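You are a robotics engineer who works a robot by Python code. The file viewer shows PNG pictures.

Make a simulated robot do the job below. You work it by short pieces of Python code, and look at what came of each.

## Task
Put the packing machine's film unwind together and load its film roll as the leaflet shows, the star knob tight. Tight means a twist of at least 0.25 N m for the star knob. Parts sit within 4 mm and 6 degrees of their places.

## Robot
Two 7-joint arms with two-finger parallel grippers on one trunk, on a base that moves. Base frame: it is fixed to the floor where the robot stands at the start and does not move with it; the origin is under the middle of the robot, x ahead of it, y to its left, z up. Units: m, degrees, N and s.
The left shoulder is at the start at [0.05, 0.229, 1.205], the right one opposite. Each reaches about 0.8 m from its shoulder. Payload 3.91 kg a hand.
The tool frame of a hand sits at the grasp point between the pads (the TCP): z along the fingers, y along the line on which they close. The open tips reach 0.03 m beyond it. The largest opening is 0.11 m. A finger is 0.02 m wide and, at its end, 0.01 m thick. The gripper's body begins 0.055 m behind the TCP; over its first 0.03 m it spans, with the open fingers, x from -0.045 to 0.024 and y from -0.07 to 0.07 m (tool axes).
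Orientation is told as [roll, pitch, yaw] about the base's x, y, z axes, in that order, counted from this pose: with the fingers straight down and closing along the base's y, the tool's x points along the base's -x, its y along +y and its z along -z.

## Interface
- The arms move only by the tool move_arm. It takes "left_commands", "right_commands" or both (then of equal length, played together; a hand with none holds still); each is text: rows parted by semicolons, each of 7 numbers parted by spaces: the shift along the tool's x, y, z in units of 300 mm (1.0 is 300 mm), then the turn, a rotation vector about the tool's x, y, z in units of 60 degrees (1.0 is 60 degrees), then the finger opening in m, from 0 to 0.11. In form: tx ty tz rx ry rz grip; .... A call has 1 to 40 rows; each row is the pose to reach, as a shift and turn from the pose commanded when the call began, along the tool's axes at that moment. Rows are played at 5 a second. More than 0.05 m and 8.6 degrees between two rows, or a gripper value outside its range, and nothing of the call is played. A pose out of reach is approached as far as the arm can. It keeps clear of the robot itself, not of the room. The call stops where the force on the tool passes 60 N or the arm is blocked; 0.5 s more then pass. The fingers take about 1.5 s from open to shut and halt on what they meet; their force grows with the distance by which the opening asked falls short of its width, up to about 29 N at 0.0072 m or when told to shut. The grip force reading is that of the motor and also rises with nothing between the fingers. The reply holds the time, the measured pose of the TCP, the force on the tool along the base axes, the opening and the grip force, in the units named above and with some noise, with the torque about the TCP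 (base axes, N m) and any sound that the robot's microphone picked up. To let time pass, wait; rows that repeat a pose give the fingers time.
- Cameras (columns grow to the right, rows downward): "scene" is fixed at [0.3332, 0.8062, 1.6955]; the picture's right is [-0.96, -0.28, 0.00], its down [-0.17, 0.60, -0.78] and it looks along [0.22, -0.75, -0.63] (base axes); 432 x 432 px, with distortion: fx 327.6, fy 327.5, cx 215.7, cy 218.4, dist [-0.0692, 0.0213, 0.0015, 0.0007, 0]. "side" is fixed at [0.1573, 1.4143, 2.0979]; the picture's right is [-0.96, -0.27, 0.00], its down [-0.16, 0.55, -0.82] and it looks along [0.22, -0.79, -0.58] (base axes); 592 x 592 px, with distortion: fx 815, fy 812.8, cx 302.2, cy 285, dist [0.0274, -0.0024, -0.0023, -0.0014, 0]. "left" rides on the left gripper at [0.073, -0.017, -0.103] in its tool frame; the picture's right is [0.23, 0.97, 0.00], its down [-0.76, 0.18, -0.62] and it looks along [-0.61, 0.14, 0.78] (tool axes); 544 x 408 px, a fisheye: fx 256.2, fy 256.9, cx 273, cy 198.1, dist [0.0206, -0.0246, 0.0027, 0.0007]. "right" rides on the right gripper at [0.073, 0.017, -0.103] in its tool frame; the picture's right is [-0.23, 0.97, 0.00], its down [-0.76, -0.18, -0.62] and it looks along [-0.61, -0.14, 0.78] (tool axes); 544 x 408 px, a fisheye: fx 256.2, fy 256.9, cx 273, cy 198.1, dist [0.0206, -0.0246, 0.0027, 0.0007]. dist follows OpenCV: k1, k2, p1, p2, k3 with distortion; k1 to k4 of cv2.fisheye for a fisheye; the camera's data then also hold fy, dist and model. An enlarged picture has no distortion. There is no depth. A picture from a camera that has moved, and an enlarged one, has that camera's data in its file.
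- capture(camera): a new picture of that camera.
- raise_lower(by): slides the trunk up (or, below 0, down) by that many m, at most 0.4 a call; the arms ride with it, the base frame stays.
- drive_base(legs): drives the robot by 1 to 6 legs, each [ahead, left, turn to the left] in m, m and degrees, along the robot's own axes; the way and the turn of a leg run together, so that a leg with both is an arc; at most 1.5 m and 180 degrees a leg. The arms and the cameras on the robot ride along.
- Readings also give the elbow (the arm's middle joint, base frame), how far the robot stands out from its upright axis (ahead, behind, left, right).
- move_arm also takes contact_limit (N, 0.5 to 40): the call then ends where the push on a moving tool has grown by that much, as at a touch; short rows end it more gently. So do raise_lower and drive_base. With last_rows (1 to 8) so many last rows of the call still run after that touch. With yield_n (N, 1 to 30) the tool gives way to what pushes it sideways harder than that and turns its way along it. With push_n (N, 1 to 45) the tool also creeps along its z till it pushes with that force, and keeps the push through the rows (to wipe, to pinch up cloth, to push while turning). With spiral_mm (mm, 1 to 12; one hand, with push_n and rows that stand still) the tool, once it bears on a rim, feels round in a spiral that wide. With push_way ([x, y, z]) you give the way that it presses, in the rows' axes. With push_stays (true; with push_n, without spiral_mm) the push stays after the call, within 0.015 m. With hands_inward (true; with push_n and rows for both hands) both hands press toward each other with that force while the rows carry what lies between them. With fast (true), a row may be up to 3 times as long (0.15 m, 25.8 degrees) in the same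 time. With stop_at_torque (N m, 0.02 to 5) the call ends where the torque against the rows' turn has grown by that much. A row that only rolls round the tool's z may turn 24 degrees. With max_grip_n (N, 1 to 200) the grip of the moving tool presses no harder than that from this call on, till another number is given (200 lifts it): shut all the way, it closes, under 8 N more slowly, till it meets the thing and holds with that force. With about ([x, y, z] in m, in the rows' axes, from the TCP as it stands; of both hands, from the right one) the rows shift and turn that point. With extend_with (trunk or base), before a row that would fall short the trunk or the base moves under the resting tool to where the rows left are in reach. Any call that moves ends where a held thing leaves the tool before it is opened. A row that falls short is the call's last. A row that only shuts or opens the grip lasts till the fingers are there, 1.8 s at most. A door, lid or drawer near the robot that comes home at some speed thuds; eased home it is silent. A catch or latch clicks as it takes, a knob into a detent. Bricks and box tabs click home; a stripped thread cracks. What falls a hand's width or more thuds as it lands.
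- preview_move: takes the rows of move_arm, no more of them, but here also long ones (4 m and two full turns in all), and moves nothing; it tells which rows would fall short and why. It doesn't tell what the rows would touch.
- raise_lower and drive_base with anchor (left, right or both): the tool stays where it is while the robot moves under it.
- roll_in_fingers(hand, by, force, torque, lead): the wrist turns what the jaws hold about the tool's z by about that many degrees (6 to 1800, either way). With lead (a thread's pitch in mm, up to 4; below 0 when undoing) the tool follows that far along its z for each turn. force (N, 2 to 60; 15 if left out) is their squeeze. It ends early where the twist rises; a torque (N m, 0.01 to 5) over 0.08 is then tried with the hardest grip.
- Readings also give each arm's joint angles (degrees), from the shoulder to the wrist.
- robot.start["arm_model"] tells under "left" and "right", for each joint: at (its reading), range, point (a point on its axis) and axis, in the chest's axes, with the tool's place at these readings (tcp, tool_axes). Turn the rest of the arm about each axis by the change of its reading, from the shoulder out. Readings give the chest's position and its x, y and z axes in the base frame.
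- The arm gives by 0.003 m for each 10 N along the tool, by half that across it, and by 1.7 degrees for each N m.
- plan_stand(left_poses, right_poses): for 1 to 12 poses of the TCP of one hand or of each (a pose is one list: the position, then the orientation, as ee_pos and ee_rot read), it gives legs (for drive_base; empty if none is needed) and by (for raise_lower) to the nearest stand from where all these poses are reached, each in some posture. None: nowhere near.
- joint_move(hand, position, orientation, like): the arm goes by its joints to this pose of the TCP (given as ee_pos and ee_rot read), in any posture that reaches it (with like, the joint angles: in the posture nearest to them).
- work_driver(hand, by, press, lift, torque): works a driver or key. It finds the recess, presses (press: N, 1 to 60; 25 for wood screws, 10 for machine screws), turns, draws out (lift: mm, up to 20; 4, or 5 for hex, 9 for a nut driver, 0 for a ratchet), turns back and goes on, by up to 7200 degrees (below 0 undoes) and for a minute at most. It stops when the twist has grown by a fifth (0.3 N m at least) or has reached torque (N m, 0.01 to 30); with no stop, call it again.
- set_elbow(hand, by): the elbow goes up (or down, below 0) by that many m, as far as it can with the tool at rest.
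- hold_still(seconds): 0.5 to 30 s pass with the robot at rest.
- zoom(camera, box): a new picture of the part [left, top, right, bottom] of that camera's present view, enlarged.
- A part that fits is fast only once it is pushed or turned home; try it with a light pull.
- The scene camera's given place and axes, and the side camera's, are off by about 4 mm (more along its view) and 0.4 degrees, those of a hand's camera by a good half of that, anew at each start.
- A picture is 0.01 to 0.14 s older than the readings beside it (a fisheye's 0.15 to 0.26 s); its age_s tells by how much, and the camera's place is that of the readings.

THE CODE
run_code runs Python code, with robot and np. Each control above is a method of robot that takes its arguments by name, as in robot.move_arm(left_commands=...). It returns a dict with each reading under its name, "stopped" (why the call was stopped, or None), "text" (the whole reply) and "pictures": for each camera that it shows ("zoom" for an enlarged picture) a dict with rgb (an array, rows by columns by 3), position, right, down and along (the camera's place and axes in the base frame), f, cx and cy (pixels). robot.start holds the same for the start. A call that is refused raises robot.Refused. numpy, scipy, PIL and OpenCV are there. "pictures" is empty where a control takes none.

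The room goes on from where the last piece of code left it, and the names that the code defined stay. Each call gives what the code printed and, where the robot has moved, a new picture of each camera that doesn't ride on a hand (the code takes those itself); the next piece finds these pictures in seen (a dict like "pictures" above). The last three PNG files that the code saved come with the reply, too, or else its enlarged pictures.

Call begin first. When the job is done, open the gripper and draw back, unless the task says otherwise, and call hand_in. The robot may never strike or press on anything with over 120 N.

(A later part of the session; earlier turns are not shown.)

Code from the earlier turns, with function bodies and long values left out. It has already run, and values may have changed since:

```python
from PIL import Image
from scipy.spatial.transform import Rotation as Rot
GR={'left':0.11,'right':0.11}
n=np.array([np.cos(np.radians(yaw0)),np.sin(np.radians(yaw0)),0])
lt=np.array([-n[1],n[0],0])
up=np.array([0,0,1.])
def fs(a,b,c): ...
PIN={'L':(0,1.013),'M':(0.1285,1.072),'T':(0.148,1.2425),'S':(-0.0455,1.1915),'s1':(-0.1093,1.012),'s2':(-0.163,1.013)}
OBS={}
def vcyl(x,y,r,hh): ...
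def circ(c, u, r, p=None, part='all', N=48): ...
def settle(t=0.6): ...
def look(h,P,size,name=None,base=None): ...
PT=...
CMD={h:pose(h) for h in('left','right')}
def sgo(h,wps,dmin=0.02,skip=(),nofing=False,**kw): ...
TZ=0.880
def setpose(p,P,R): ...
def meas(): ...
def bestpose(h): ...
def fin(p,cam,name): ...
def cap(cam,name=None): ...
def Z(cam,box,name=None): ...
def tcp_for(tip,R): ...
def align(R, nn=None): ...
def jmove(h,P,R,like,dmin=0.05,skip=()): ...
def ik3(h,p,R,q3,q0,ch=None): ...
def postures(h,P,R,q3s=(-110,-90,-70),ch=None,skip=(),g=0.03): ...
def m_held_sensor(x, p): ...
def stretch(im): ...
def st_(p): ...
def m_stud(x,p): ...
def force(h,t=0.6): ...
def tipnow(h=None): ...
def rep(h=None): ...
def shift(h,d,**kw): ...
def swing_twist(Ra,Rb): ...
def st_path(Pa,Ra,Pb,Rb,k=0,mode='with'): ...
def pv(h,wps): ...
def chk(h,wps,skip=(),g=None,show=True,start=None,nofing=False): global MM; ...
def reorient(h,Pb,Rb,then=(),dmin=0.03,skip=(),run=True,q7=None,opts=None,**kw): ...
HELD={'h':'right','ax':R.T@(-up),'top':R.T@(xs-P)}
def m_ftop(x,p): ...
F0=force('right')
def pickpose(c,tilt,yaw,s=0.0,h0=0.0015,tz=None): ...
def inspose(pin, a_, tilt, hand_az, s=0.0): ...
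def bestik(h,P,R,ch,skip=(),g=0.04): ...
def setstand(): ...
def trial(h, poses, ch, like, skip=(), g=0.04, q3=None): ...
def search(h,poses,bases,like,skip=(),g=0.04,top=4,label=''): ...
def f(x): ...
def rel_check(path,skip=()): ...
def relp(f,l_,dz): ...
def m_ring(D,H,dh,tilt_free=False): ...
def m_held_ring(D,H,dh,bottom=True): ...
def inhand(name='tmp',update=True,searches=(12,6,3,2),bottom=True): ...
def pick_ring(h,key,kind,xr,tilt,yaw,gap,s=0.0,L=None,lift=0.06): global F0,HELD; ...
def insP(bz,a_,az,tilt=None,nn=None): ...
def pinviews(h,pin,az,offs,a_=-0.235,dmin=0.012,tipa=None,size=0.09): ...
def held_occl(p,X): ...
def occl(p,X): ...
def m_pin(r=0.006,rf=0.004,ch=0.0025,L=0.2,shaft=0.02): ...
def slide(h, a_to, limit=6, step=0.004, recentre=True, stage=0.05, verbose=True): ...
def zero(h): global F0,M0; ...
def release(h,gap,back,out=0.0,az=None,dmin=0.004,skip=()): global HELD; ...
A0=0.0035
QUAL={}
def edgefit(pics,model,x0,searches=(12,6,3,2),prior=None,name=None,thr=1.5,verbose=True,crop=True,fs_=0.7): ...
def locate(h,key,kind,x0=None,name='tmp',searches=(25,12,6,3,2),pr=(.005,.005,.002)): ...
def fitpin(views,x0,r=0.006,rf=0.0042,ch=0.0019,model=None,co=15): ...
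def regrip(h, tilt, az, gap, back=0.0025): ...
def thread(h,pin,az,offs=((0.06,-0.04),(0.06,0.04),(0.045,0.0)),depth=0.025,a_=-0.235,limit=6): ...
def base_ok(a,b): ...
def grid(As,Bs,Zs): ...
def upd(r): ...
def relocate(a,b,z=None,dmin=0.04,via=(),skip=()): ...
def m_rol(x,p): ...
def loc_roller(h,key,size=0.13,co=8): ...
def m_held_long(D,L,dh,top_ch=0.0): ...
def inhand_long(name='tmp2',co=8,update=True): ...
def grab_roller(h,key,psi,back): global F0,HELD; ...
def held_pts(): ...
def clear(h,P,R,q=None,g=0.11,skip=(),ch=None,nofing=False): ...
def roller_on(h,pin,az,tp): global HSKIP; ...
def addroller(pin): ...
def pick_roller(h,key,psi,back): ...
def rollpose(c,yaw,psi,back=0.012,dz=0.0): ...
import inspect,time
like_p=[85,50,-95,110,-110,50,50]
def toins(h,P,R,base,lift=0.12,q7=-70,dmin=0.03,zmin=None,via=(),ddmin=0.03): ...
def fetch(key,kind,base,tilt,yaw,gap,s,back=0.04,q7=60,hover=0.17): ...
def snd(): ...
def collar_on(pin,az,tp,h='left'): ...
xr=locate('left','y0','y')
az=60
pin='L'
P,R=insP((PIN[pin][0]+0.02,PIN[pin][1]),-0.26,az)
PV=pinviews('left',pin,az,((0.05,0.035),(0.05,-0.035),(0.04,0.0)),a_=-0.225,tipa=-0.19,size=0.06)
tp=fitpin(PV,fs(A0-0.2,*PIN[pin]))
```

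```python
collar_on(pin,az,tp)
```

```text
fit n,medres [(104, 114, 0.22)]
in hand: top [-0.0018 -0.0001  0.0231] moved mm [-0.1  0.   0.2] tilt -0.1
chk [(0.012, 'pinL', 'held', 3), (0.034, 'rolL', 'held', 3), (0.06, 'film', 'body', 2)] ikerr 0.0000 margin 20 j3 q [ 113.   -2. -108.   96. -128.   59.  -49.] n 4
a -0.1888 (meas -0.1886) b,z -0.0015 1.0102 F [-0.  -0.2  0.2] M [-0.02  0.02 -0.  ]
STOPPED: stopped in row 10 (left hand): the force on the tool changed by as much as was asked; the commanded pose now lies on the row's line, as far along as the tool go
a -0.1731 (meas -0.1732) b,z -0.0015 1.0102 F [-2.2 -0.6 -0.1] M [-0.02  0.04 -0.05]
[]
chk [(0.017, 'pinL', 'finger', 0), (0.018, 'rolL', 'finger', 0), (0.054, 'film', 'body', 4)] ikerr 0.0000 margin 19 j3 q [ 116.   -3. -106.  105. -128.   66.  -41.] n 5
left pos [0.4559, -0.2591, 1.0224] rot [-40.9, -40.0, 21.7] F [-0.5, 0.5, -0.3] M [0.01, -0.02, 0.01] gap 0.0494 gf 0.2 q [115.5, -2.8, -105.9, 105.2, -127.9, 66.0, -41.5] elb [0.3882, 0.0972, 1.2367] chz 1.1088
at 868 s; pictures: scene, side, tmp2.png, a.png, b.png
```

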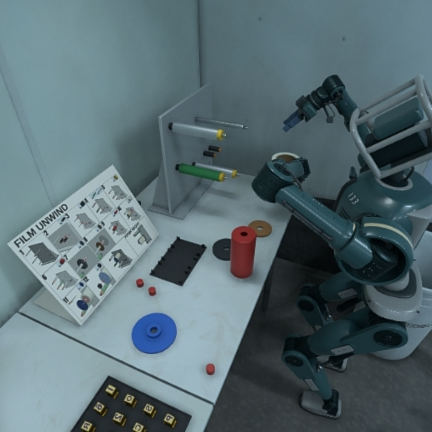

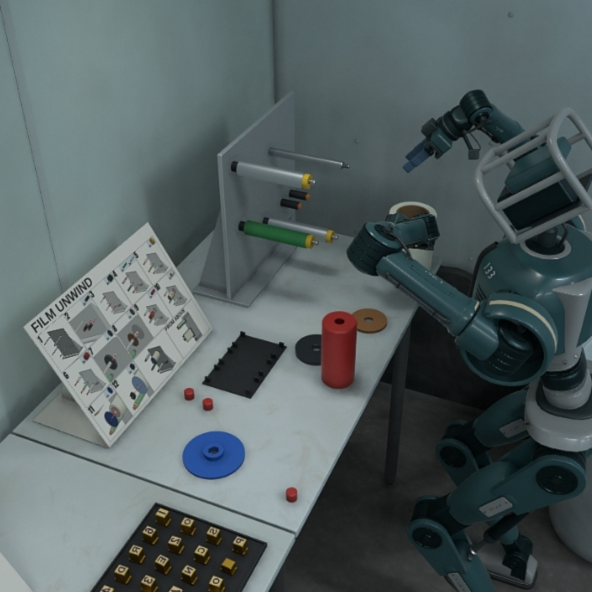

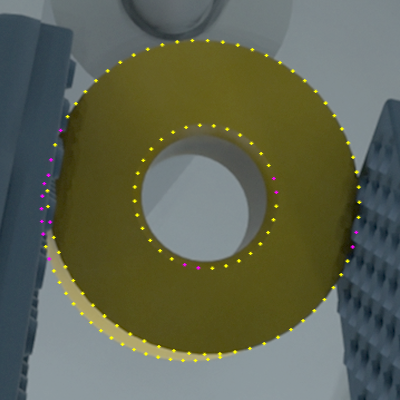

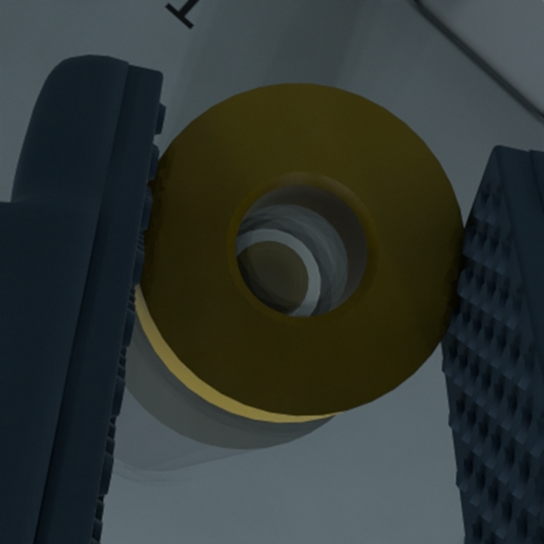

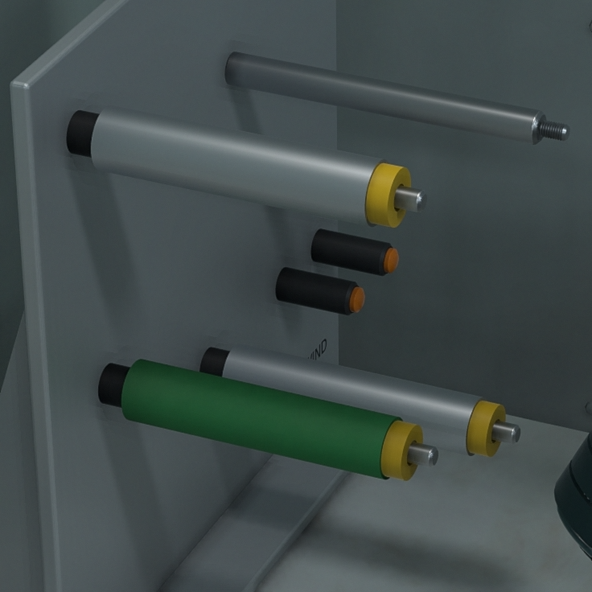

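```python
sgo('left',(CMD['left'][0]-0.02*n+0.05*lt+[0,0,0.13],CMD['left'][1]),quiet=True)
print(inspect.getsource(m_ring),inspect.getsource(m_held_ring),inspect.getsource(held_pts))
for k,tilt in [('cap2',42),('cap1',38),('cap3',35)]:
  for yaw in [15,-7,-30]:
    P,R=pickpose(PT[k],tilt,yaw,0.001)
    G=grid([-0.78,-0.735,-0.68],[0.155,0.24],[1.11,1.19]) if k!='cap3' else grid([-0.92,-0.97],[0.32],[1.12,1.19])
    search('left',[(P+[0,0,0.17],R),(P,R)],G,like_p,skip=(k,'table')+(('cap2',) if k=='cap1' else ()),g=0.04,top=2,label='%s t%d y%d'%(k,tilt,yaw))
```

```text
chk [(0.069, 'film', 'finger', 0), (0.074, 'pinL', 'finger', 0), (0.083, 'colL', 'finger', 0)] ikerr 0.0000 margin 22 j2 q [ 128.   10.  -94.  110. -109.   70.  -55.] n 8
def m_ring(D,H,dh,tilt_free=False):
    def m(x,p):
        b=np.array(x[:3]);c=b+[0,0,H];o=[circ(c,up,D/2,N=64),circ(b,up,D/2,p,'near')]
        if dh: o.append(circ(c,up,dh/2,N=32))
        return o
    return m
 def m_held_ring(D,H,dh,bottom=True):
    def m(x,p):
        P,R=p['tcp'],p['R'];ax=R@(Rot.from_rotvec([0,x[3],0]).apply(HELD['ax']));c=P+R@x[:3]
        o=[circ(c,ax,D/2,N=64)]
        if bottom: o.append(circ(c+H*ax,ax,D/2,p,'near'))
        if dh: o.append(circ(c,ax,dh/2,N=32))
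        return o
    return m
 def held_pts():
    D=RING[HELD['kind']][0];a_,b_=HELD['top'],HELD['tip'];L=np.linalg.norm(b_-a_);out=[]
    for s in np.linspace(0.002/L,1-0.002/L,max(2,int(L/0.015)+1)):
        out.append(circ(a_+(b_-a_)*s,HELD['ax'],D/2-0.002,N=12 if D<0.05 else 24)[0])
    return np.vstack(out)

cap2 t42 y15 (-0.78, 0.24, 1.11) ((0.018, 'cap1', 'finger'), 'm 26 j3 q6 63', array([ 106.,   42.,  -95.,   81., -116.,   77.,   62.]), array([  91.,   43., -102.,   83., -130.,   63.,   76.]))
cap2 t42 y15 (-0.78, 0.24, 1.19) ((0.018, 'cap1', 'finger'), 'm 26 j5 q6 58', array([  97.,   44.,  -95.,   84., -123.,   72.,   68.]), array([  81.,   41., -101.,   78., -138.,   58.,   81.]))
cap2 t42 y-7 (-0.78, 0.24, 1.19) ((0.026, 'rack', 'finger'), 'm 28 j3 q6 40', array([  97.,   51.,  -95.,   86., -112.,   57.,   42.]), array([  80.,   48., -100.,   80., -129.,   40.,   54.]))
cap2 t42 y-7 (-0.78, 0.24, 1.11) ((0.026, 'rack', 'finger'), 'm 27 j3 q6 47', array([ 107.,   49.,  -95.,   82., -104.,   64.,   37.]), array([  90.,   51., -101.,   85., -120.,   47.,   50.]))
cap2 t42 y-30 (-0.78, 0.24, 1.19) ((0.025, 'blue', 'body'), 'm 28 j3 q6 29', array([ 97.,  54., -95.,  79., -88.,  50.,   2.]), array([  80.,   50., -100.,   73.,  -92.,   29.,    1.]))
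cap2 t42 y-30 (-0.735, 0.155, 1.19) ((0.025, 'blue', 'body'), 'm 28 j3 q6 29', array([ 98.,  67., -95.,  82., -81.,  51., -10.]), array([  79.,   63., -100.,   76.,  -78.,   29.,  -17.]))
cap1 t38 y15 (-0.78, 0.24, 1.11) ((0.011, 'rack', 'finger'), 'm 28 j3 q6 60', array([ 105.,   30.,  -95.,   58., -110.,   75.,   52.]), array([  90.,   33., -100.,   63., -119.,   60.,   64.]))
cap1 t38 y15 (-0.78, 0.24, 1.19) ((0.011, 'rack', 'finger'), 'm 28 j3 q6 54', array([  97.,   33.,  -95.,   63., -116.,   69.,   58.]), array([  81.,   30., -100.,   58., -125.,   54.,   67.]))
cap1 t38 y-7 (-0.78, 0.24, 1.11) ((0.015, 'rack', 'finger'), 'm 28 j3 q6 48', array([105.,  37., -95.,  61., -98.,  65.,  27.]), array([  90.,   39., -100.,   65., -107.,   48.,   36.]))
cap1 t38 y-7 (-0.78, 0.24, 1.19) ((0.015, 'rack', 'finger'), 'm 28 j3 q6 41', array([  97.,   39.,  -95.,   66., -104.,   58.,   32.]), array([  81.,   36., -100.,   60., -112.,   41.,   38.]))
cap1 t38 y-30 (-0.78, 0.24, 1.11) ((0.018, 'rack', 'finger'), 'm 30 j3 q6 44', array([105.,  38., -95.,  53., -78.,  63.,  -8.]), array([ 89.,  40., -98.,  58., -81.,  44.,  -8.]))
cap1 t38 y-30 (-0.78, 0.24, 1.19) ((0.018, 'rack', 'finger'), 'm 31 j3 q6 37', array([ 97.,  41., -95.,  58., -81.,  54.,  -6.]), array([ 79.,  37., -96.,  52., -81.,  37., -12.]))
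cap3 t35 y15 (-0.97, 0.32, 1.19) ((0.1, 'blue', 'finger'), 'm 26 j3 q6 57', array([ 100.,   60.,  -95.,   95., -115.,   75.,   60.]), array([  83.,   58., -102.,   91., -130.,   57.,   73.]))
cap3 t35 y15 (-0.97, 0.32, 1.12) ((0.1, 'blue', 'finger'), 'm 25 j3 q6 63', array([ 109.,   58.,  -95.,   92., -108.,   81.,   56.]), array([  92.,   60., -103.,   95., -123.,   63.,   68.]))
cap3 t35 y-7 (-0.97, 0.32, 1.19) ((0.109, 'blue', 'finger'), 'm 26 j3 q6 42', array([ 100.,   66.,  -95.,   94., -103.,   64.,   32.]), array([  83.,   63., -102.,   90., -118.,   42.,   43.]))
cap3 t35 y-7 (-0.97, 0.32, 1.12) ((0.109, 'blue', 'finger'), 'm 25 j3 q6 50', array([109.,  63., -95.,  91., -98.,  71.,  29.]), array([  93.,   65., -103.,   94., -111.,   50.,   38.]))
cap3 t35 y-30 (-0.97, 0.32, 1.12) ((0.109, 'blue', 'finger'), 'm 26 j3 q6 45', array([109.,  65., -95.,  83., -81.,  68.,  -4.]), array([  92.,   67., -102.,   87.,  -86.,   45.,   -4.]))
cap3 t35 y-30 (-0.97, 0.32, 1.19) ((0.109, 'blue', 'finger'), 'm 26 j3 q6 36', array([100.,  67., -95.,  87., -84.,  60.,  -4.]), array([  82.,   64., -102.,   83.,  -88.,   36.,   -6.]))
at 869 s; pictures: scene, side
```

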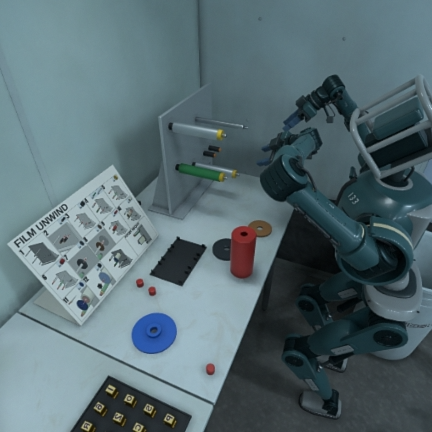

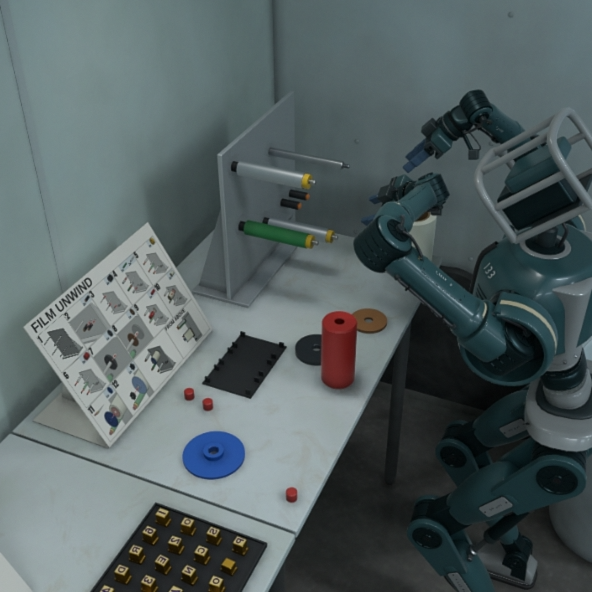

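```python
relocate(-0.785,0.24,1.17)
P,R=pickpose(PT['cap2'],42,-7,0.001);GR['left']=0.04
reorient('left',P+[0,0,0.2],R,q7=40)
sgo('left',[(P+[0,0,0.05],R)],dmin=0.02,step=0.02)
settle();b=cap('left','l');z=look('left',np.array([*PT['cap2'][:2],TZ+0.01]),0.04,'a',base=b)
z2=look('left',np.array([*PT['cap1'][:2],TZ+0.01]),0.04,'b',base=b)
```

```text
drive check (0.099, 'pinS', 'finger', 'left')
base [-0.7875  0.2422  1.1673] -6.86
0 with ok 0.1 0.0 [ 43.  36.  32.  31.  52.  46. 121.] [ 101.   48.  -92.   81. -108.   63.   38.]
left pos [0.681, 0.2584, 1.1108] rot [0.2, 41.9, 172.9] F [-0.2, -0.2, 0.5] M [0.03, 0.01, -0.02] gap 0.0398 gf 0.1 q [100.8, 48.4, -91.0, 81.4, -107.8, 63.2, 37.2] elb [0.3177, 0.4475, 1.2089] chz 1.1674
chk [(0.035, 'cap2', 'finger', 7), (0.045, 'rack', 'finger', 7), (0.051, 'cap1', 'finger', 7)] ikerr 0.0000 margin 31 j3 q [  86.   48.  -97.   82. -121.   48.   47.] n 8
left pos [0.6805, 0.2578, 0.9619] rot [0.1, 42.0, 173.2] F [-0.5, 0.5, 0.5] M [0.01, 0.01, 0.0] gap 0.0398 gf 0.0 q [86.6, 48.8, -96.6, 82.7, -121.2, 48.2, 48.0] elb [0.317, 0.4528, 1.1518] chz 1.1671
at 879 s; pictures: scene, side, l.png, a.png, b.png
```

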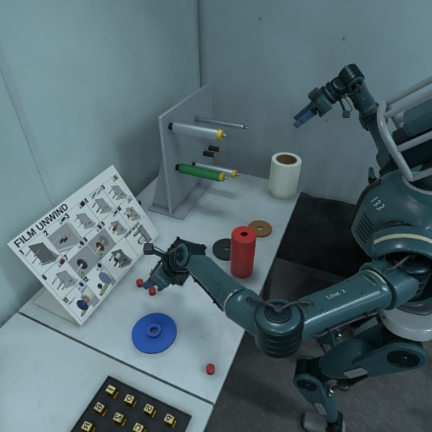

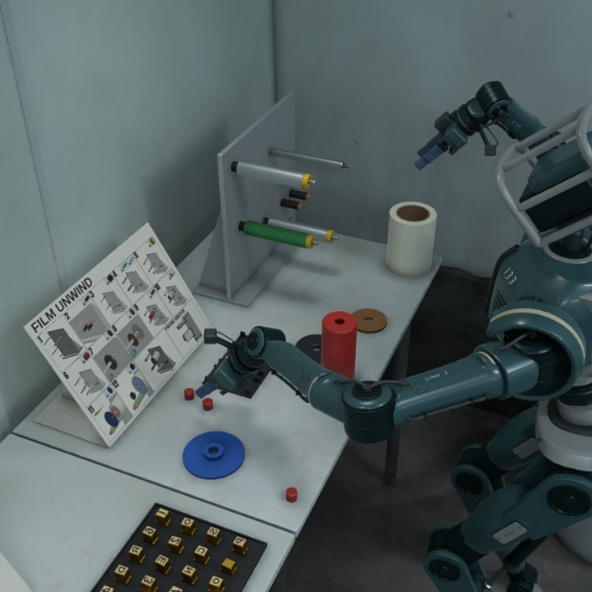

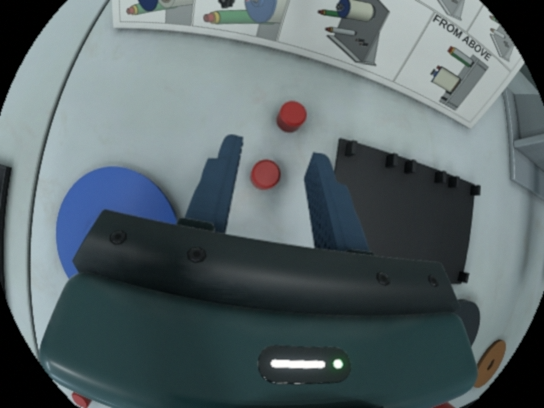

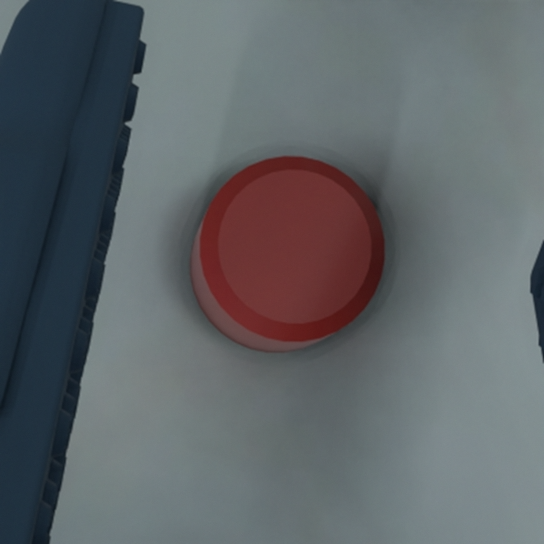

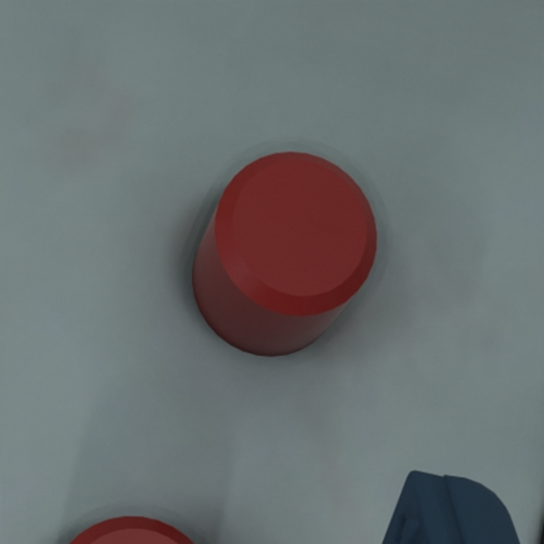

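```python
def m_capfree(x,p):
    b=np.array([x[0],x[1],TZ]);D,H,ch=x[2:5]
    return [circ(b+[0,0,H],up,D/2,N=64),circ(b,up,D/2,p,'near'),circ(b+[0,0,H+ch],up,D/2-ch,N=48)]
for zz,k,nm in [(z,'cap2','tmp'),(z2,'cap1','tmp2')]:
    x=edgefit([zz],m_capfree,[*PT[k][:2],0.022,0.018,0.002],searches=(25,12,6,3,2),prior=[.005,.005,.002,.003,.001],name=nm,thr=1.0);print(k,x,QUAL)
```

```text
fit n,medres [(136, 136, 0.08)]
cap2 [0.699  0.2549 0.0218 0.0182 0.0019] {'frac': np.float64(1.0), 'res': 0.07954296375404588}
fit n,medres [(135, 136, 0.14)]
cap1 [0.7491 0.2358 0.0219 0.0178 0.002 ] {'frac': np.float64(0.9926470588235294), 'res': 0.13561266679067854}
at 879 s; pictures: tmp.png, tmp2.png
```

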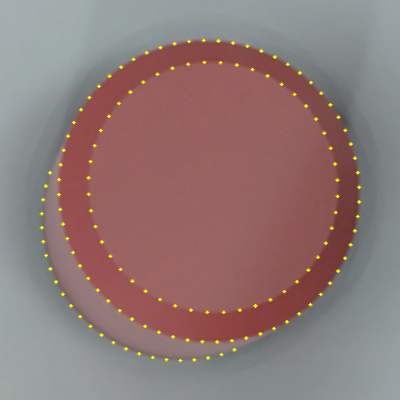

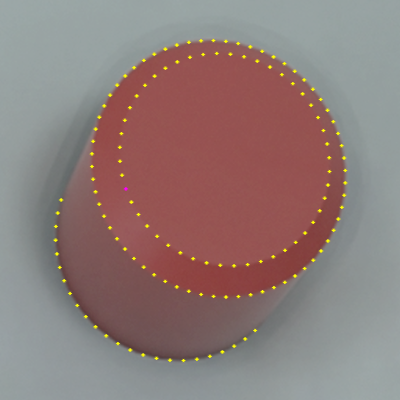

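```python
def m_ring(D,H,dh,tilt_free=False):
    def m(x,p):
        b=np.array(x[:3]);c=b+[0,0,H];o=[circ(c,up,D/2,N=64),circ(b,up,D/2,p,'near')]
        if dh: o.append(circ(c,up,dh/2,N=32))
        else: o.append(circ(c+0.002*up,up,D/2-0.002,N=48))
        return o
    return m
def m_held_ring(D,H,dh,bottom=True):
    def m(x,p):
        P,R=p['tcp'],p['R'];ax=R@(Rot.from_rotvec([0,x[3],0]).apply(HELD['ax']));c=P+R@x[:3]
        o=[circ(c,ax,D/2,N=64)]
        if bottom: o.append(circ(c+H*ax,ax,D/2,p,'near'))
        if dh: o.append(circ(c,ax,dh/2,N=32))
        else: o.append(circ(c-0.002*ax,ax,D/2-0.002,N=48))
        return o
    return m
PT['cap1']=(0.7485,0.236,0.02,0.011);OBS['cap1']=vcyl(*PT['cap1']) if False else ('cyl',np.array([0.7485,0.236,TZ]),np.array([0.7485,0.236,TZ+0.02]),0.011)
xr=np.array([0.699,0.2549,TZ])
pick_ring('left','cap2','cap',xr,42,-7,0.04,s=0.001);print(HELD)
```

```text
chk [(0.027, 'rack', 'finger', 2), (0.029, 'cap1', 'finger', 2), (0.034, 'blue', 'body', 2)] ikerr 0.0000 margin 30 j3 q [  82.   47.  -98.   79. -125.   43.   50.] n 3
fit n,medres [(135, 136, 0.21)]
ring [0.6974 0.2551 0.8804]
STOPPED: stopped in row 5 (left hand): the force on the tool changed by as much as was asked; the commanded pose now lies on the row's line, as far along as the tool got
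corner height at touch -0.0002 True
F [ 0.3 -0.1  0.1]
left pos [0.6829, 0.258, 0.9109] rot [0.1, 42.0, 173.3] F [-0.9, -0.1, 0.6] M [0.0, 0.02, 0.01] gap 0.0208 gf 28.6 q [82.8, 46.4, -100.4, 79.0, -125.3, 42.0, 52.2] elb [0.3267, 0.441, 1.1339] chz 1.1694
fit n,medres [(118, 121, 0.28)]
in hand: top [ 0.0024 -0.0001  0.0185] moved mm [ 0.2 -0.1  0.5] tilt 0.1
left pos [0.6835, 0.2566, 0.9705] rot [0.2, 42.0, 173.3] F [0.3, 0.0, 0.3] M [-0.01, -0.01, -0.01] gap 0.0208 gf 28.6 q [88.3, 48.6, -97.7, 82.4, -119.9, 48.4, 47.6] elb [0.3192, 0.4501, 1.1581] chz 1.1693
fit n,medres [(118, 121, 0.27)]
in hand: top [ 0.0023 -0.      0.0186] moved mm [-0.1  0.   0.1] tilt 0.2
{'h': 'left', 'kind': 'cap', 'ax': array([-0.6691, -0.    ,  0.7431]), 'top': array([ 0.0023, -0.    ,  0.0186]), 'L': 0.018, 'tip': array([-0.0098, -0.    ,  0.032 ])}
at 890 s; pictures: scene, side, tmp.png, tmp2.png
```

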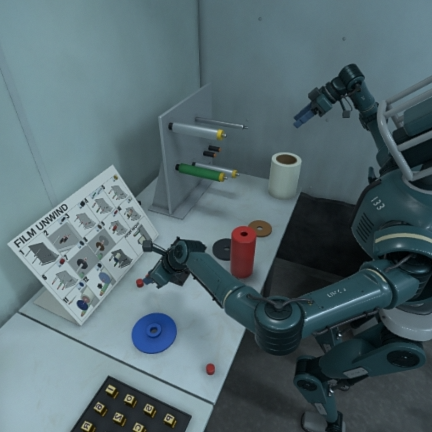

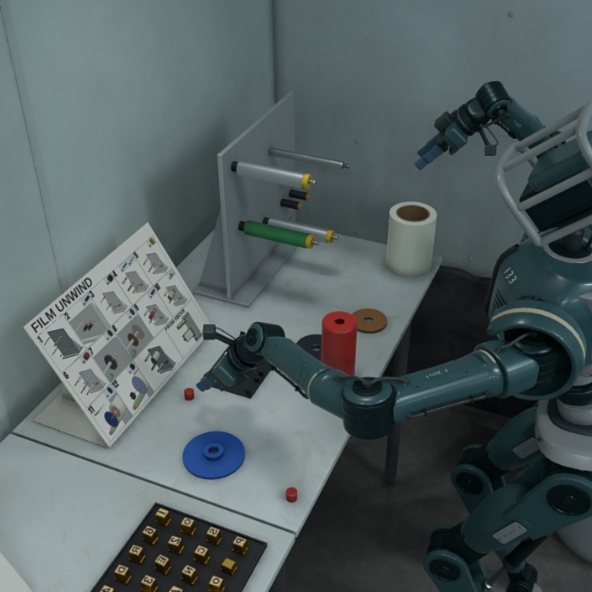

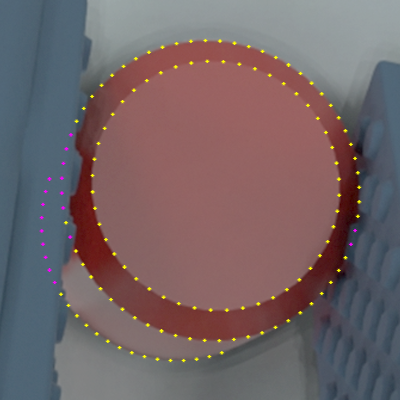

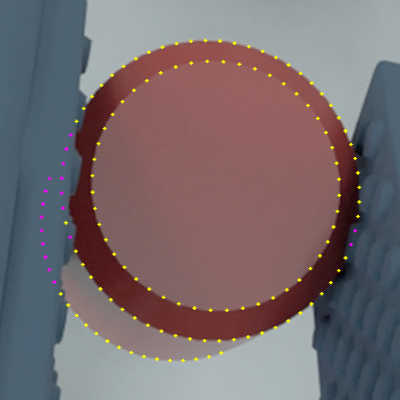

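```python
az=60;pin='L'
sgo('left',[(CMD['left'][0]+[0,0,0.19],CMD['left'][1]),(CMD['left'][0]+[0,0,0.19]-0.16*n,CMD['left'][1])],dmin=0.02,quiet=True)
P,R=insP((PIN[pin][0]+0.02,PIN[pin][1]),-0.26,az)
toins('left',P,R,(-0.735,0.155,1.11),lift=0,zmin=1.14,q7=-55,via=[(-0.75,0.2)])
PV=pinviews('left',pin,az,((0.045,0.035),(0.045,-0.035),(0.032,0.0)),a_=-0.225,tipa=-0.195,size=0.06)
tp=fitpin(PV,fs(A0-0.2,*PIN[pin]));print(PIN[pin])
```

```text
chk [(0.068, 'cap1', 'held', 0), (0.076, 'rack', 'held', 0), (0.079, 'table', 'held', 0)] ikerr 0.0000 margin 27 j4 q [ 111.   69.  -89.  117. -105.   78.   50.] n 18
0 with ok 0.082 0.0 [ 48.  25.  26.  19.  45.  38. 124.] [ 122.    2. -102.  107. -119.   65.  -48.]
left pos [0.4229, -0.1451, 1.1389] rot [-41.0, -40.1, 22.0] F [-0.7, -0.4, 0.0] M [0.01, -0.05, 0.02] gap 0.0208 gf 28.5 q [121.8, 2.5, -101.8, 106.7, -119.6, 65.5, -47.6] elb [0.3411, 0.2197, 1.3278] chz 1.1691
drive check (0.077, 'pinL', 'held', 'left')
base [-0.7345  0.1542  1.1085] -6.86
chk [(0.049, 'pinL', 'held', 2), (0.05, 'colL', 'held', 2), (0.059, 'rolL', 'held', 2)] ikerr 0.0000 margin 21 j2 q [ 119.   -2. -103.   96. -119.   62.  -54.] n 3
chk [(0.039, 'pinL', 'held', 1), (0.043, 'colL', 'held', 1), (0.054, 'rolL', 'held', 1)] ikerr 0.0000 margin 21 j3 q [ 117.    8. -107.  108. -126.   61.  -49.] n 4
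chk [(0.031, 'pinL', 'held', 1), (0.039, 'colL', 'held', 1), (0.051, 'rolL', 'held', 1)] ikerr 0.0000 margin 22 j3 q [ 117.    2. -105.  101. -124.   62.  -50.] n 2
  view [-0.2029 -0.0015  1.0119] frac 0.97 res 0.30
  view [-0.2016 -0.0005  1.0114] frac 0.97 res 0.27
  view [-0.2027 -0.0001  1.012 ] frac 0.99 res 0.45
tip [-0.2001 -0.0007  1.0109] spread mm [[-0.6, -0.4], [-0.2, -0.0], [0.4, 0.2]]
(np.float64(0.0005806433600478909), np.float64(1.0096360540322522))
at 906 s; pictures: scene, side, tmp.png
```

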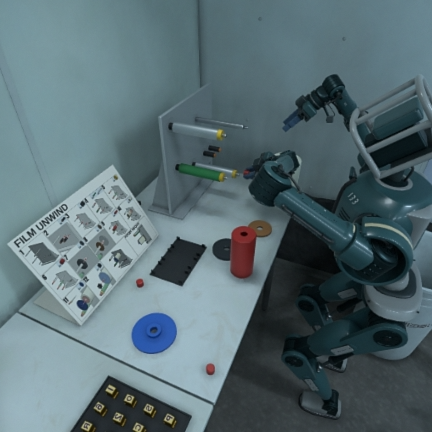

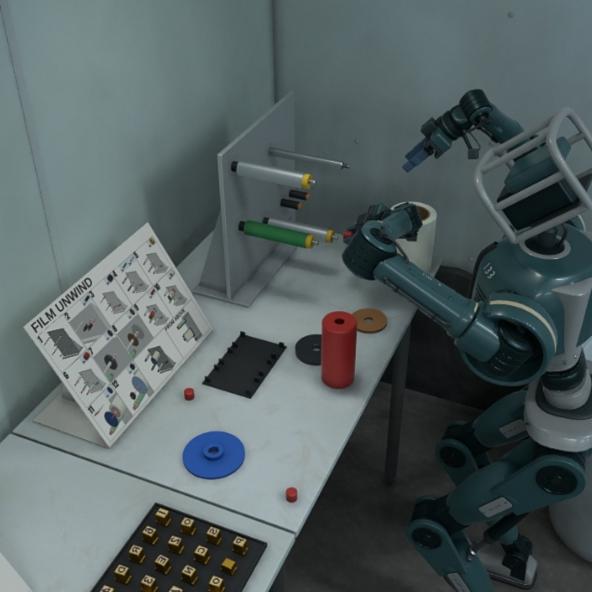

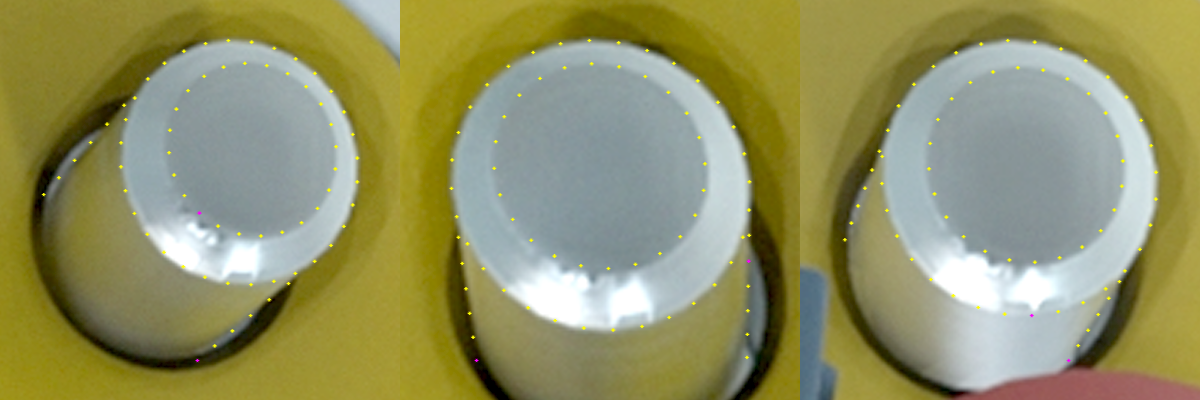

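```python
h='left'
def cap_start(pin,az,tp,h='left'):
    inhand('tmp2')
    sgo(h,[insP(tp[1:],tp[0]-0.025,az),insP(tp[1:],tp[0]-0.006,az)],dmin=0.003,step=0.01,al=0,quiet=True)
    zero(h)
    for a_to in [tp[0]+0.004,tp[0]+0.009,tp[0]+0.02]:
        st=slide(h,a_to,step=0.0015,stage=0.02,limit=6);print(snd())
        if st: break
    print('depth %.4f'%(tipnow(h)[1][0]-tp[0]))
cap_start(pin,az,tp)
z=robot.zoom(camera='side',box=[290,195,380,285])['pictures']['zoom'];Image.fromarray(z['rgb']).save('b.png')
```

```text
fit n,medres [(117, 121, 0.23)]
in hand: top [ 0.0023 -0.0001  0.0188] moved mm [-0.  -0.   0.2] tilt 0.2
chk [(0.008, 'pinL', 'held', 2), (0.02, 'colL', 'held', 2), (0.032, 'rolL', 'held', 2)] ikerr 0.0000 margin 21 j3 q [ 113.   -2. -107.   95. -127.   59.  -50.] n 3
a -0.1961 (meas -0.1955) b,z -0.0007 1.0109 F [-0.5 -1.4 -1. ] M [-0.03  0.03 -0.02]
[]
a -0.1911 (meas -0.1907) b,z -0.0009 1.0108 F [-0.9 -2.5 -2.1] M [-0.04  0.08 -0.06]
[]
STOPPED: stopped in row 7 (left hand): the force on the tool changed by as much as was asked; the commanded pose now lies on the row's line, as far along as the tool got
a -0.1864 (meas -0.1865) b,z -0.0013 1.0105 F [-1.9 -0.2 -0.4] M [-0.02  0.01 -0.02]
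[]
depth 0.0137
at 918 s; pictures: scene, side, tmp2.png, b.png
```

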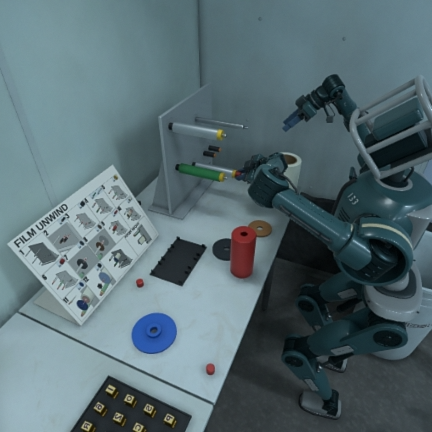

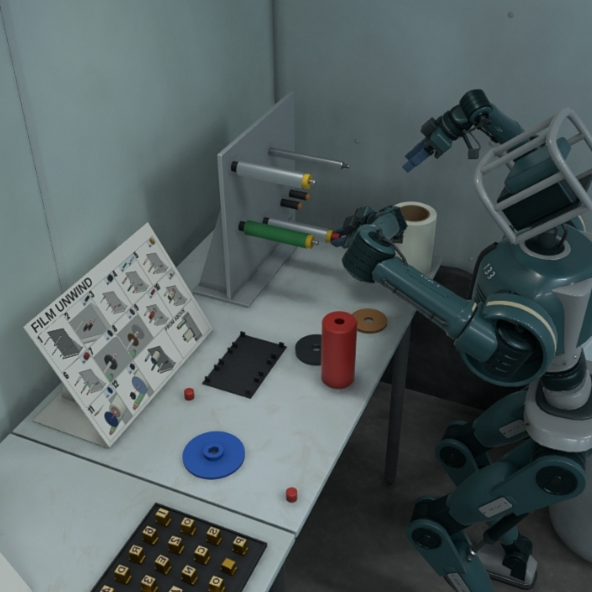

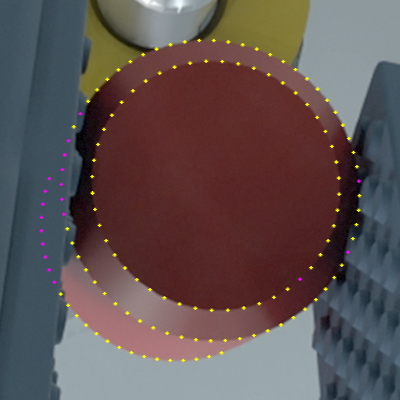

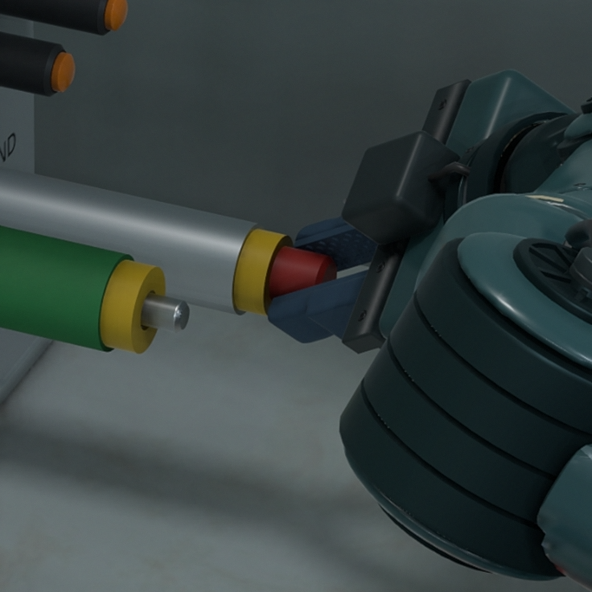

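```python
for i in range(5):
    shift(h,0.001*n,step=0.001);settle();m,c=tipnow(h);f=force(h)-F0
    print('cmd %.4f meas %.4f'%(c[0],m[0]),f.round(1),snd())
    if snd() or f[0]<-14: break
```

```text
cmd -0.1854 meas -0.1864 [-3.5 -0.9 -0.1] []
cmd -0.1844 meas -0.1863 [-4.8  0.7 -0.4] []
cmd -0.1834 meas -0.1863 [-6.1  0.   0.3] []
  >> heard: snap
cmd -0.1824 meas -0.1863 [-9.5 -0.2 -0.1] []
cmd -0.1814 meas -0.1864 [-12.2   1.6  -0.4] []
at 926 s; pictures: scene, side
```

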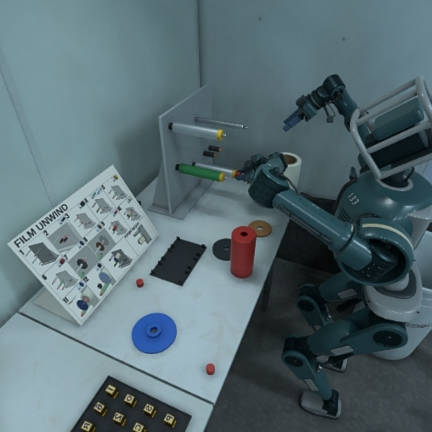

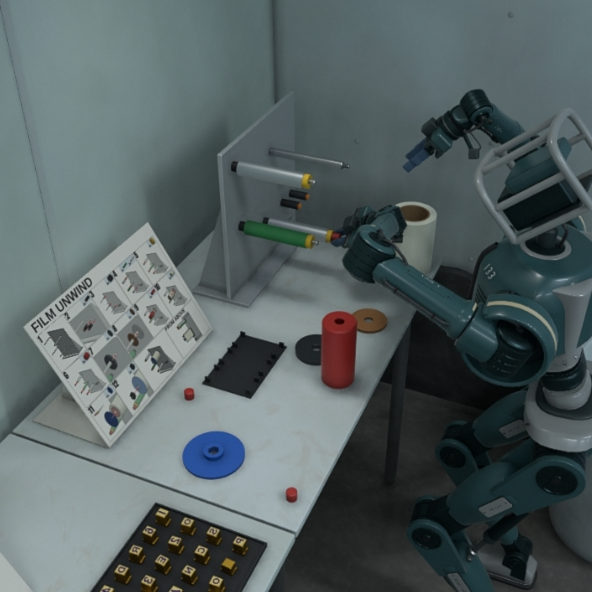

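```python
def cap_finish(pin,a_home,h='left'):
    shift(h,(a_home-0.002-tipnow(h)[1][0])*n,step=0.002);settle();m,c=tipnow(h);f=force(h)-F0
    print('pull: cmd %.4f meas %.4f'%(c[0],m[0]),f.round(1))
    shift(h,0.0015*n,step=0.002)
    if f[0]<1.5: print('NOT FAST');return
    release(h,0.045,0.09)
    OBS['cap'+pin]=('cyl',fs(A0-0.21,*PIN[pin]),fs(A0-0.19,*PIN[pin]),0.011)
    z=robot.zoom(camera='side',box=[215,135,355,275])['pictures']['zoom'];Image.fromarray(z['rgb']).save('b.png')
cap_finish('L',-0.1872)
```

```text
pull: cmd -0.1892 meas -0.1870 [ 1.9 -2.6 -1.9]
chk [(0.017, 'pinL', 'finger', 0), (0.02, 'colL', 'finger', 0), (0.031, 'rolL', 'finger', 0)] ikerr 0.0000 margin 19 j2 q [ 116.   -4. -105.  107. -128.   68.  -40.] n 5
left pos [0.4429, -0.2579, 1.0215] rot [-40.8, -40.2, 21.6] F [-0.4, -0.1, 0.0] M [0.0, -0.01, 0.01] gap 0.0447 gf 0.1 q [115.8, -3.5, -105.0, 107.3, -127.9, 68.3, -40.0] elb [0.3881, 0.0941, 1.2397] chz 1.1087
at 931 s; pictures: scene, side, b.png
```

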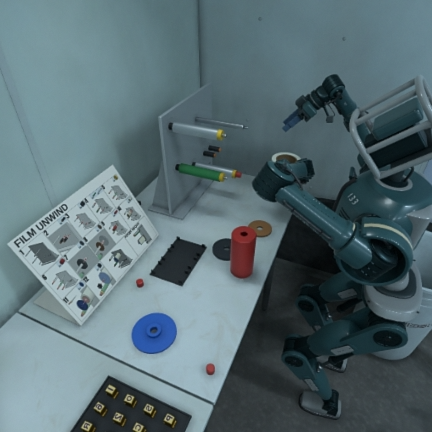

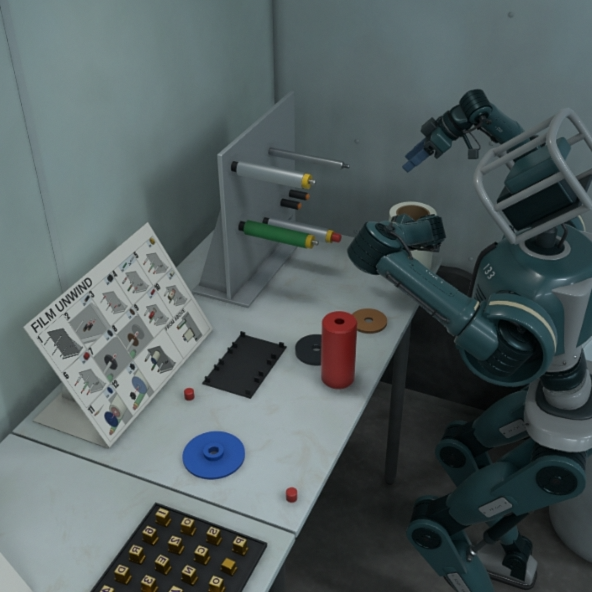

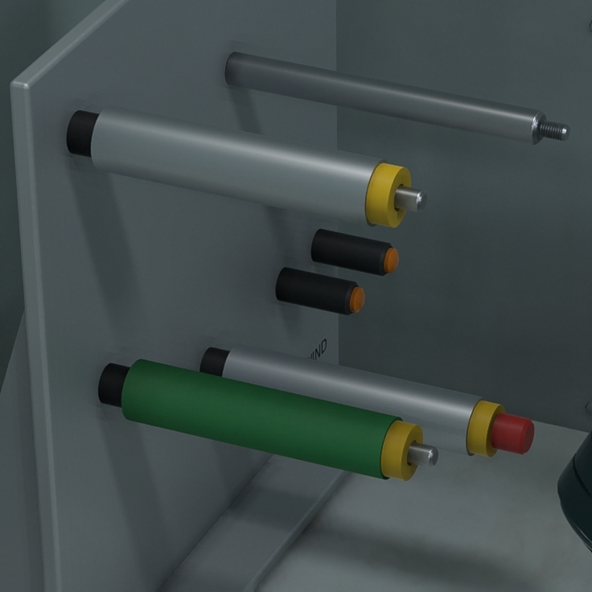

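```python
sgo('left',(CMD['left'][0]-0.02*n+0.05*lt+[0,0,0.13],CMD['left'][1]),quiet=True)
relocate(-0.785,0.24,1.15)
P,R=pickpose(PT['cap1'],38,-20,0.0015);GR['left']=0.04
reorient('left',P+[0,0,0.2],R,q7=10)
sgo('left',[(P+[0,0,0.05],R)],dmin=0.02,step=0.02)
xr=locate('left','cap1','cap');print(xr,QUAL)
pick_ring('left','cap1','cap',xr,38,-20,0.04,s=0.0015);print(HELD)
```

```text
chk [(0.066, 'film', 'finger', 0), (0.078, 'capL', 'finger', 0), (0.087, 'pinL', 'finger', 0)] ikerr 0.0000 margin 21 j2 q [ 128.    9.  -92.  112. -109.   72.  -54.] n 8
drive check (0.113, 'pinS', 'finger', 'left')
base [-0.7865  0.2392  1.1477] -6.78
0 with ok 0.101 0.0 [ 42.  36.  34.  31.  55.  44. 121.] [101.  35. -89.  53. -90.  64.   5.]
left pos [0.7373, 0.2406, 1.1113] rot [0.3, 37.9, 160.3] F [0.0, -0.1, -0.1] M [0.01, 0.0, -0.01] gap 0.0398 gf 0.0 q [100.6, 34.9, -87.5, 52.5, -91.3, 64.4, 5.3] elb [0.3539, 0.3861, 1.1975] chz 1.1483
chk [(0.035, 'cap1', 'finger', 7), (0.037, 'rack', 'finger', 7), (0.053, 'table', 'finger', 7)] ikerr 0.0000 margin 37 j3 q [ 87.  37. -91.  57. -96.  48.   9.] n 8
left pos [0.7363, 0.2382, 0.9625] rot [0.1, 37.9, 160.0] F [0.7, 0.0, 0.3] M [0.03, 0.01, 0.0] gap 0.0398 gf 0.0 q [88.9, 37.4, -94.2, 57.7, -93.9, 47.9, 9.5] elb [0.3504, 0.3949, 1.1343] chz 1.1414
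fit n,medres [(135, 136, 0.18)]
[0.7481 0.2368 0.8791] {'frac': np.float64(0.9926470588235294), 'res': 0.18056988996655945}
chk [(0.019, 'rack', 'finger', 2), (0.047, 'blue', 'body', 2), (0.047, 'leaf', 'finger', 2)] ikerr 0.0000 margin 33 j3 q [ 84.  37. -95.  56. -95.  43.   9.] n 3
fit n,medres [(132, 136, 0.25)]
ring [0.7483 0.2362 0.8792]
STOPPED: stopped in row 5 (left hand): the force on the tool changed by as much as was asked; the commanded pose now lies on the row's line, as far along as the tool got
corner height at touch 0.0008 True
F [-0.5 -0.  -0. ]
left pos [0.7372, 0.2414, 0.9116] rot [0.0, 37.8, 160.1] F [-0.3, -0.1, -0.4] M [0.02, 0.01, 0.03] gap 0.0208 gf 29.0 q [83.6, 36.2, -94.4, 55.1, -94.8, 42.7, 8.5] elb [0.3522, 0.3922, 1.1112] chz 1.1415
fit n,medres [(112, 117, 0.25)]
in hand: top [ 0.0007 -0.0001  0.0172] moved mm [-0.3 -0.1 -1.1] tilt 0.6
left pos [0.7374, 0.2433, 0.971] rot [0.0, 37.8, 160.1] F [-0.2, -0.3, 0.4] M [-0.02, 0.01, -0.01] gap 0.0208 gf 28.9 q [89.2, 37.8, -93.0, 58.0, -94.2, 49.3, 9.2] elb [0.3499, 0.4012, 1.1393] chz 1.1415
fit n,medres [(110, 117, 0.34)]
in hand: top [ 0.0006 -0.      0.0174] moved mm [-0.1  0.   0.2] tilt 0.3
{'h': 'left', 'kind': 'cap', 'ax': array([-0.6157, -0.    ,  0.788 ]), 'top': array([ 0.0006, -0.    ,  0.0174]), 'L': 0.018, 'tip': array([-0.0105, -0.    ,  0.0316])}
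at 953 s; pictures: scene, side, tmp.png, tmp2.png
```

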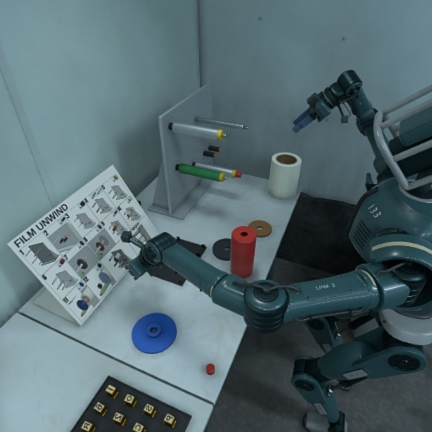

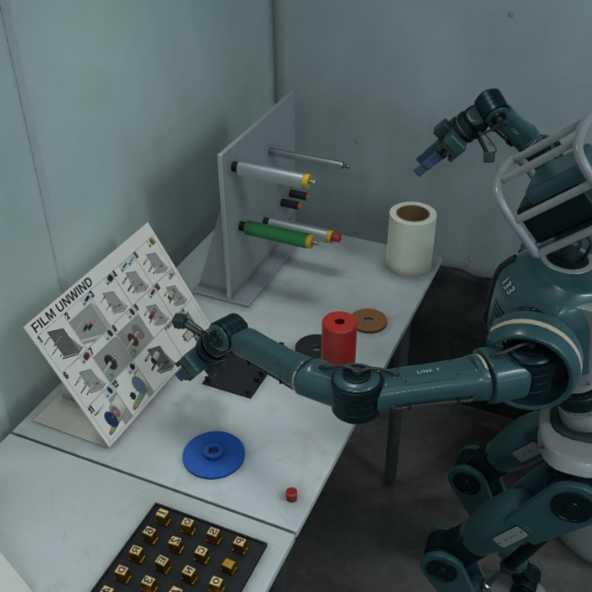

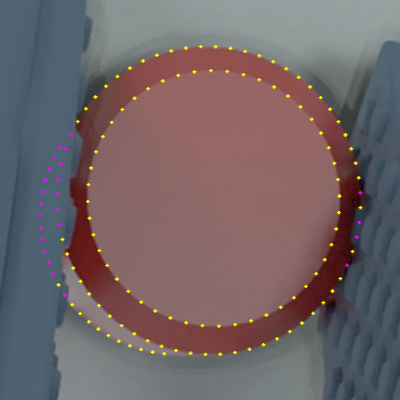

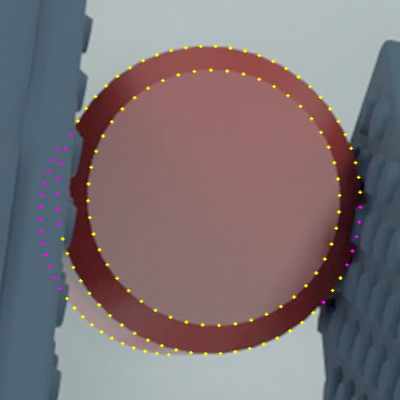

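```python
az=50;pin='M'
sgo('left',[(CMD['left'][0]+[0,0,0.19],CMD['left'][1]),(CMD['left'][0]+[0,0,0.19]-0.2*n,CMD['left'][1])],dmin=0.02,quiet=True)
P,R=insP((PIN[pin][0]+0.02,PIN[pin][1]),-0.27,az)
toins('left',P,R,(-0.79,0.2,1.12),lift=0,zmin=1.16,q7=-50)
PV=pinviews('left',pin,az,((0.045,0.035),(0.045,-0.035),(0.034,0.0)),a_=-0.225,tipa=-0.195,size=0.06)
tp=fitpin(PV,fs(A0-0.2,*PIN[pin]));print(PIN[pin])
assert np.hypot(*(tp[1:]-PIN[pin]))<0.005
cap_start(pin,az,tp)
```

```text
chk [(0.069, 'rack', 'held', 0), (0.079, 'table', 'held', 0), (0.084, 'leaf', 'held', 0)] ikerr 0.0000 margin 35 j3 q [114.  66. -88. 107. -92.  77.  30.] n 20
0 with ok 0.097 0.0 [ 50.  45.  28.  25.  38.  39. 122.] [ 120.   22. -100.  113. -126.   60.  -50.]
left pos [0.4767, -0.0718, 1.1595] rot [-53.6, -37.1, 32.1] F [0.0, 0.3, 0.1] M [0.0, 0.0, -0.04] gap 0.0208 gf 29.5 q [119.9, 21.5, -99.8, 113.4, -126.1, 59.6, -49.6] elb [0.3421, 0.3213, 1.2888] chz 1.1434
drive check (0.086, 'pinM', 'held', 'left')
base [-0.7911  0.2006  1.1198] -6.68
chk [(0.049, 'pinM', 'held', 2), (0.05, 'colM', 'held', 2), (0.059, 'rolM', 'held', 2)] ikerr 0.0000 margin 27 j3 q [ 117.   17. -101.  102. -126.   55.  -55.] n 3
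chk [(0.039, 'pinM', 'held', 1), (0.043, 'colM', 'held', 1), (0.053, 'rolM', 'held', 1)] ikerr 0.0000 margin 24 j3 q [ 113.   27. -104.  111. -134.   52.  -52.] n 4
chk [(0.032, 'pinM', 'held', 1), (0.039, 'colM', 'held', 1), (0.051, 'rolM', 'held', 1)] ikerr 0.0000 margin 25 j3 q [ 113.   21. -102.  106. -132.   54.  -52.] n 2
  view [-0.2025  0.1302  1.0719] frac 0.99 res 0.27
  view [-0.2031  0.129   1.0703] frac 0.99 res 0.31
  view [-0.2026  0.1286  1.0714] frac 0.99 res 0.41
tip [-0.2009  0.1288  1.0707] spread mm [[1.4, 0.5], [-0.5, -0.9], [-0.5, 0.2]]
(np.float64(0.12867592039500445), np.float64(1.068253462842564))
fit n,medres [(113, 117, 0.23)]
in hand: top [ 0.0006 -0.      0.0175] moved mm [-0.  -0.   0.1] tilt 0.2
chk [(0.008, 'pinM', 'held', 2), (0.02, 'colM', 'held', 2), (0.032, 'rolM', 'held', 2)] ikerr 0.0000 margin 24 j3 q [ 111.   16. -104.  101. -135.   53.  -51.] n 3
a -0.1969 (meas -0.1950) b,z 0.1288 1.0707 F [-0.8  0.1  0.8] M [ 0.03 -0.02 -0.01]
[]
a -0.1919 (meas -0.1909) b,z 0.1288 1.0707 F [-0.2 -0.1  0.5] M [-0.04 -0.04  0.  ]
[]
STOPPED: stopped in row 8 (left hand): the force on the tool changed by as much as was asked; the commanded pose now lies on the row's line, as far along as the tool got
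a -0.1858 (meas -0.1858) b,z 0.1288 1.0707 F [-2.4 -0.8  0.2] M [-0.03 -0.01 -0.04]
[]
depth 0.0151
at 979 s; pictures: scene, side, tmp.png, tmp2.png
```

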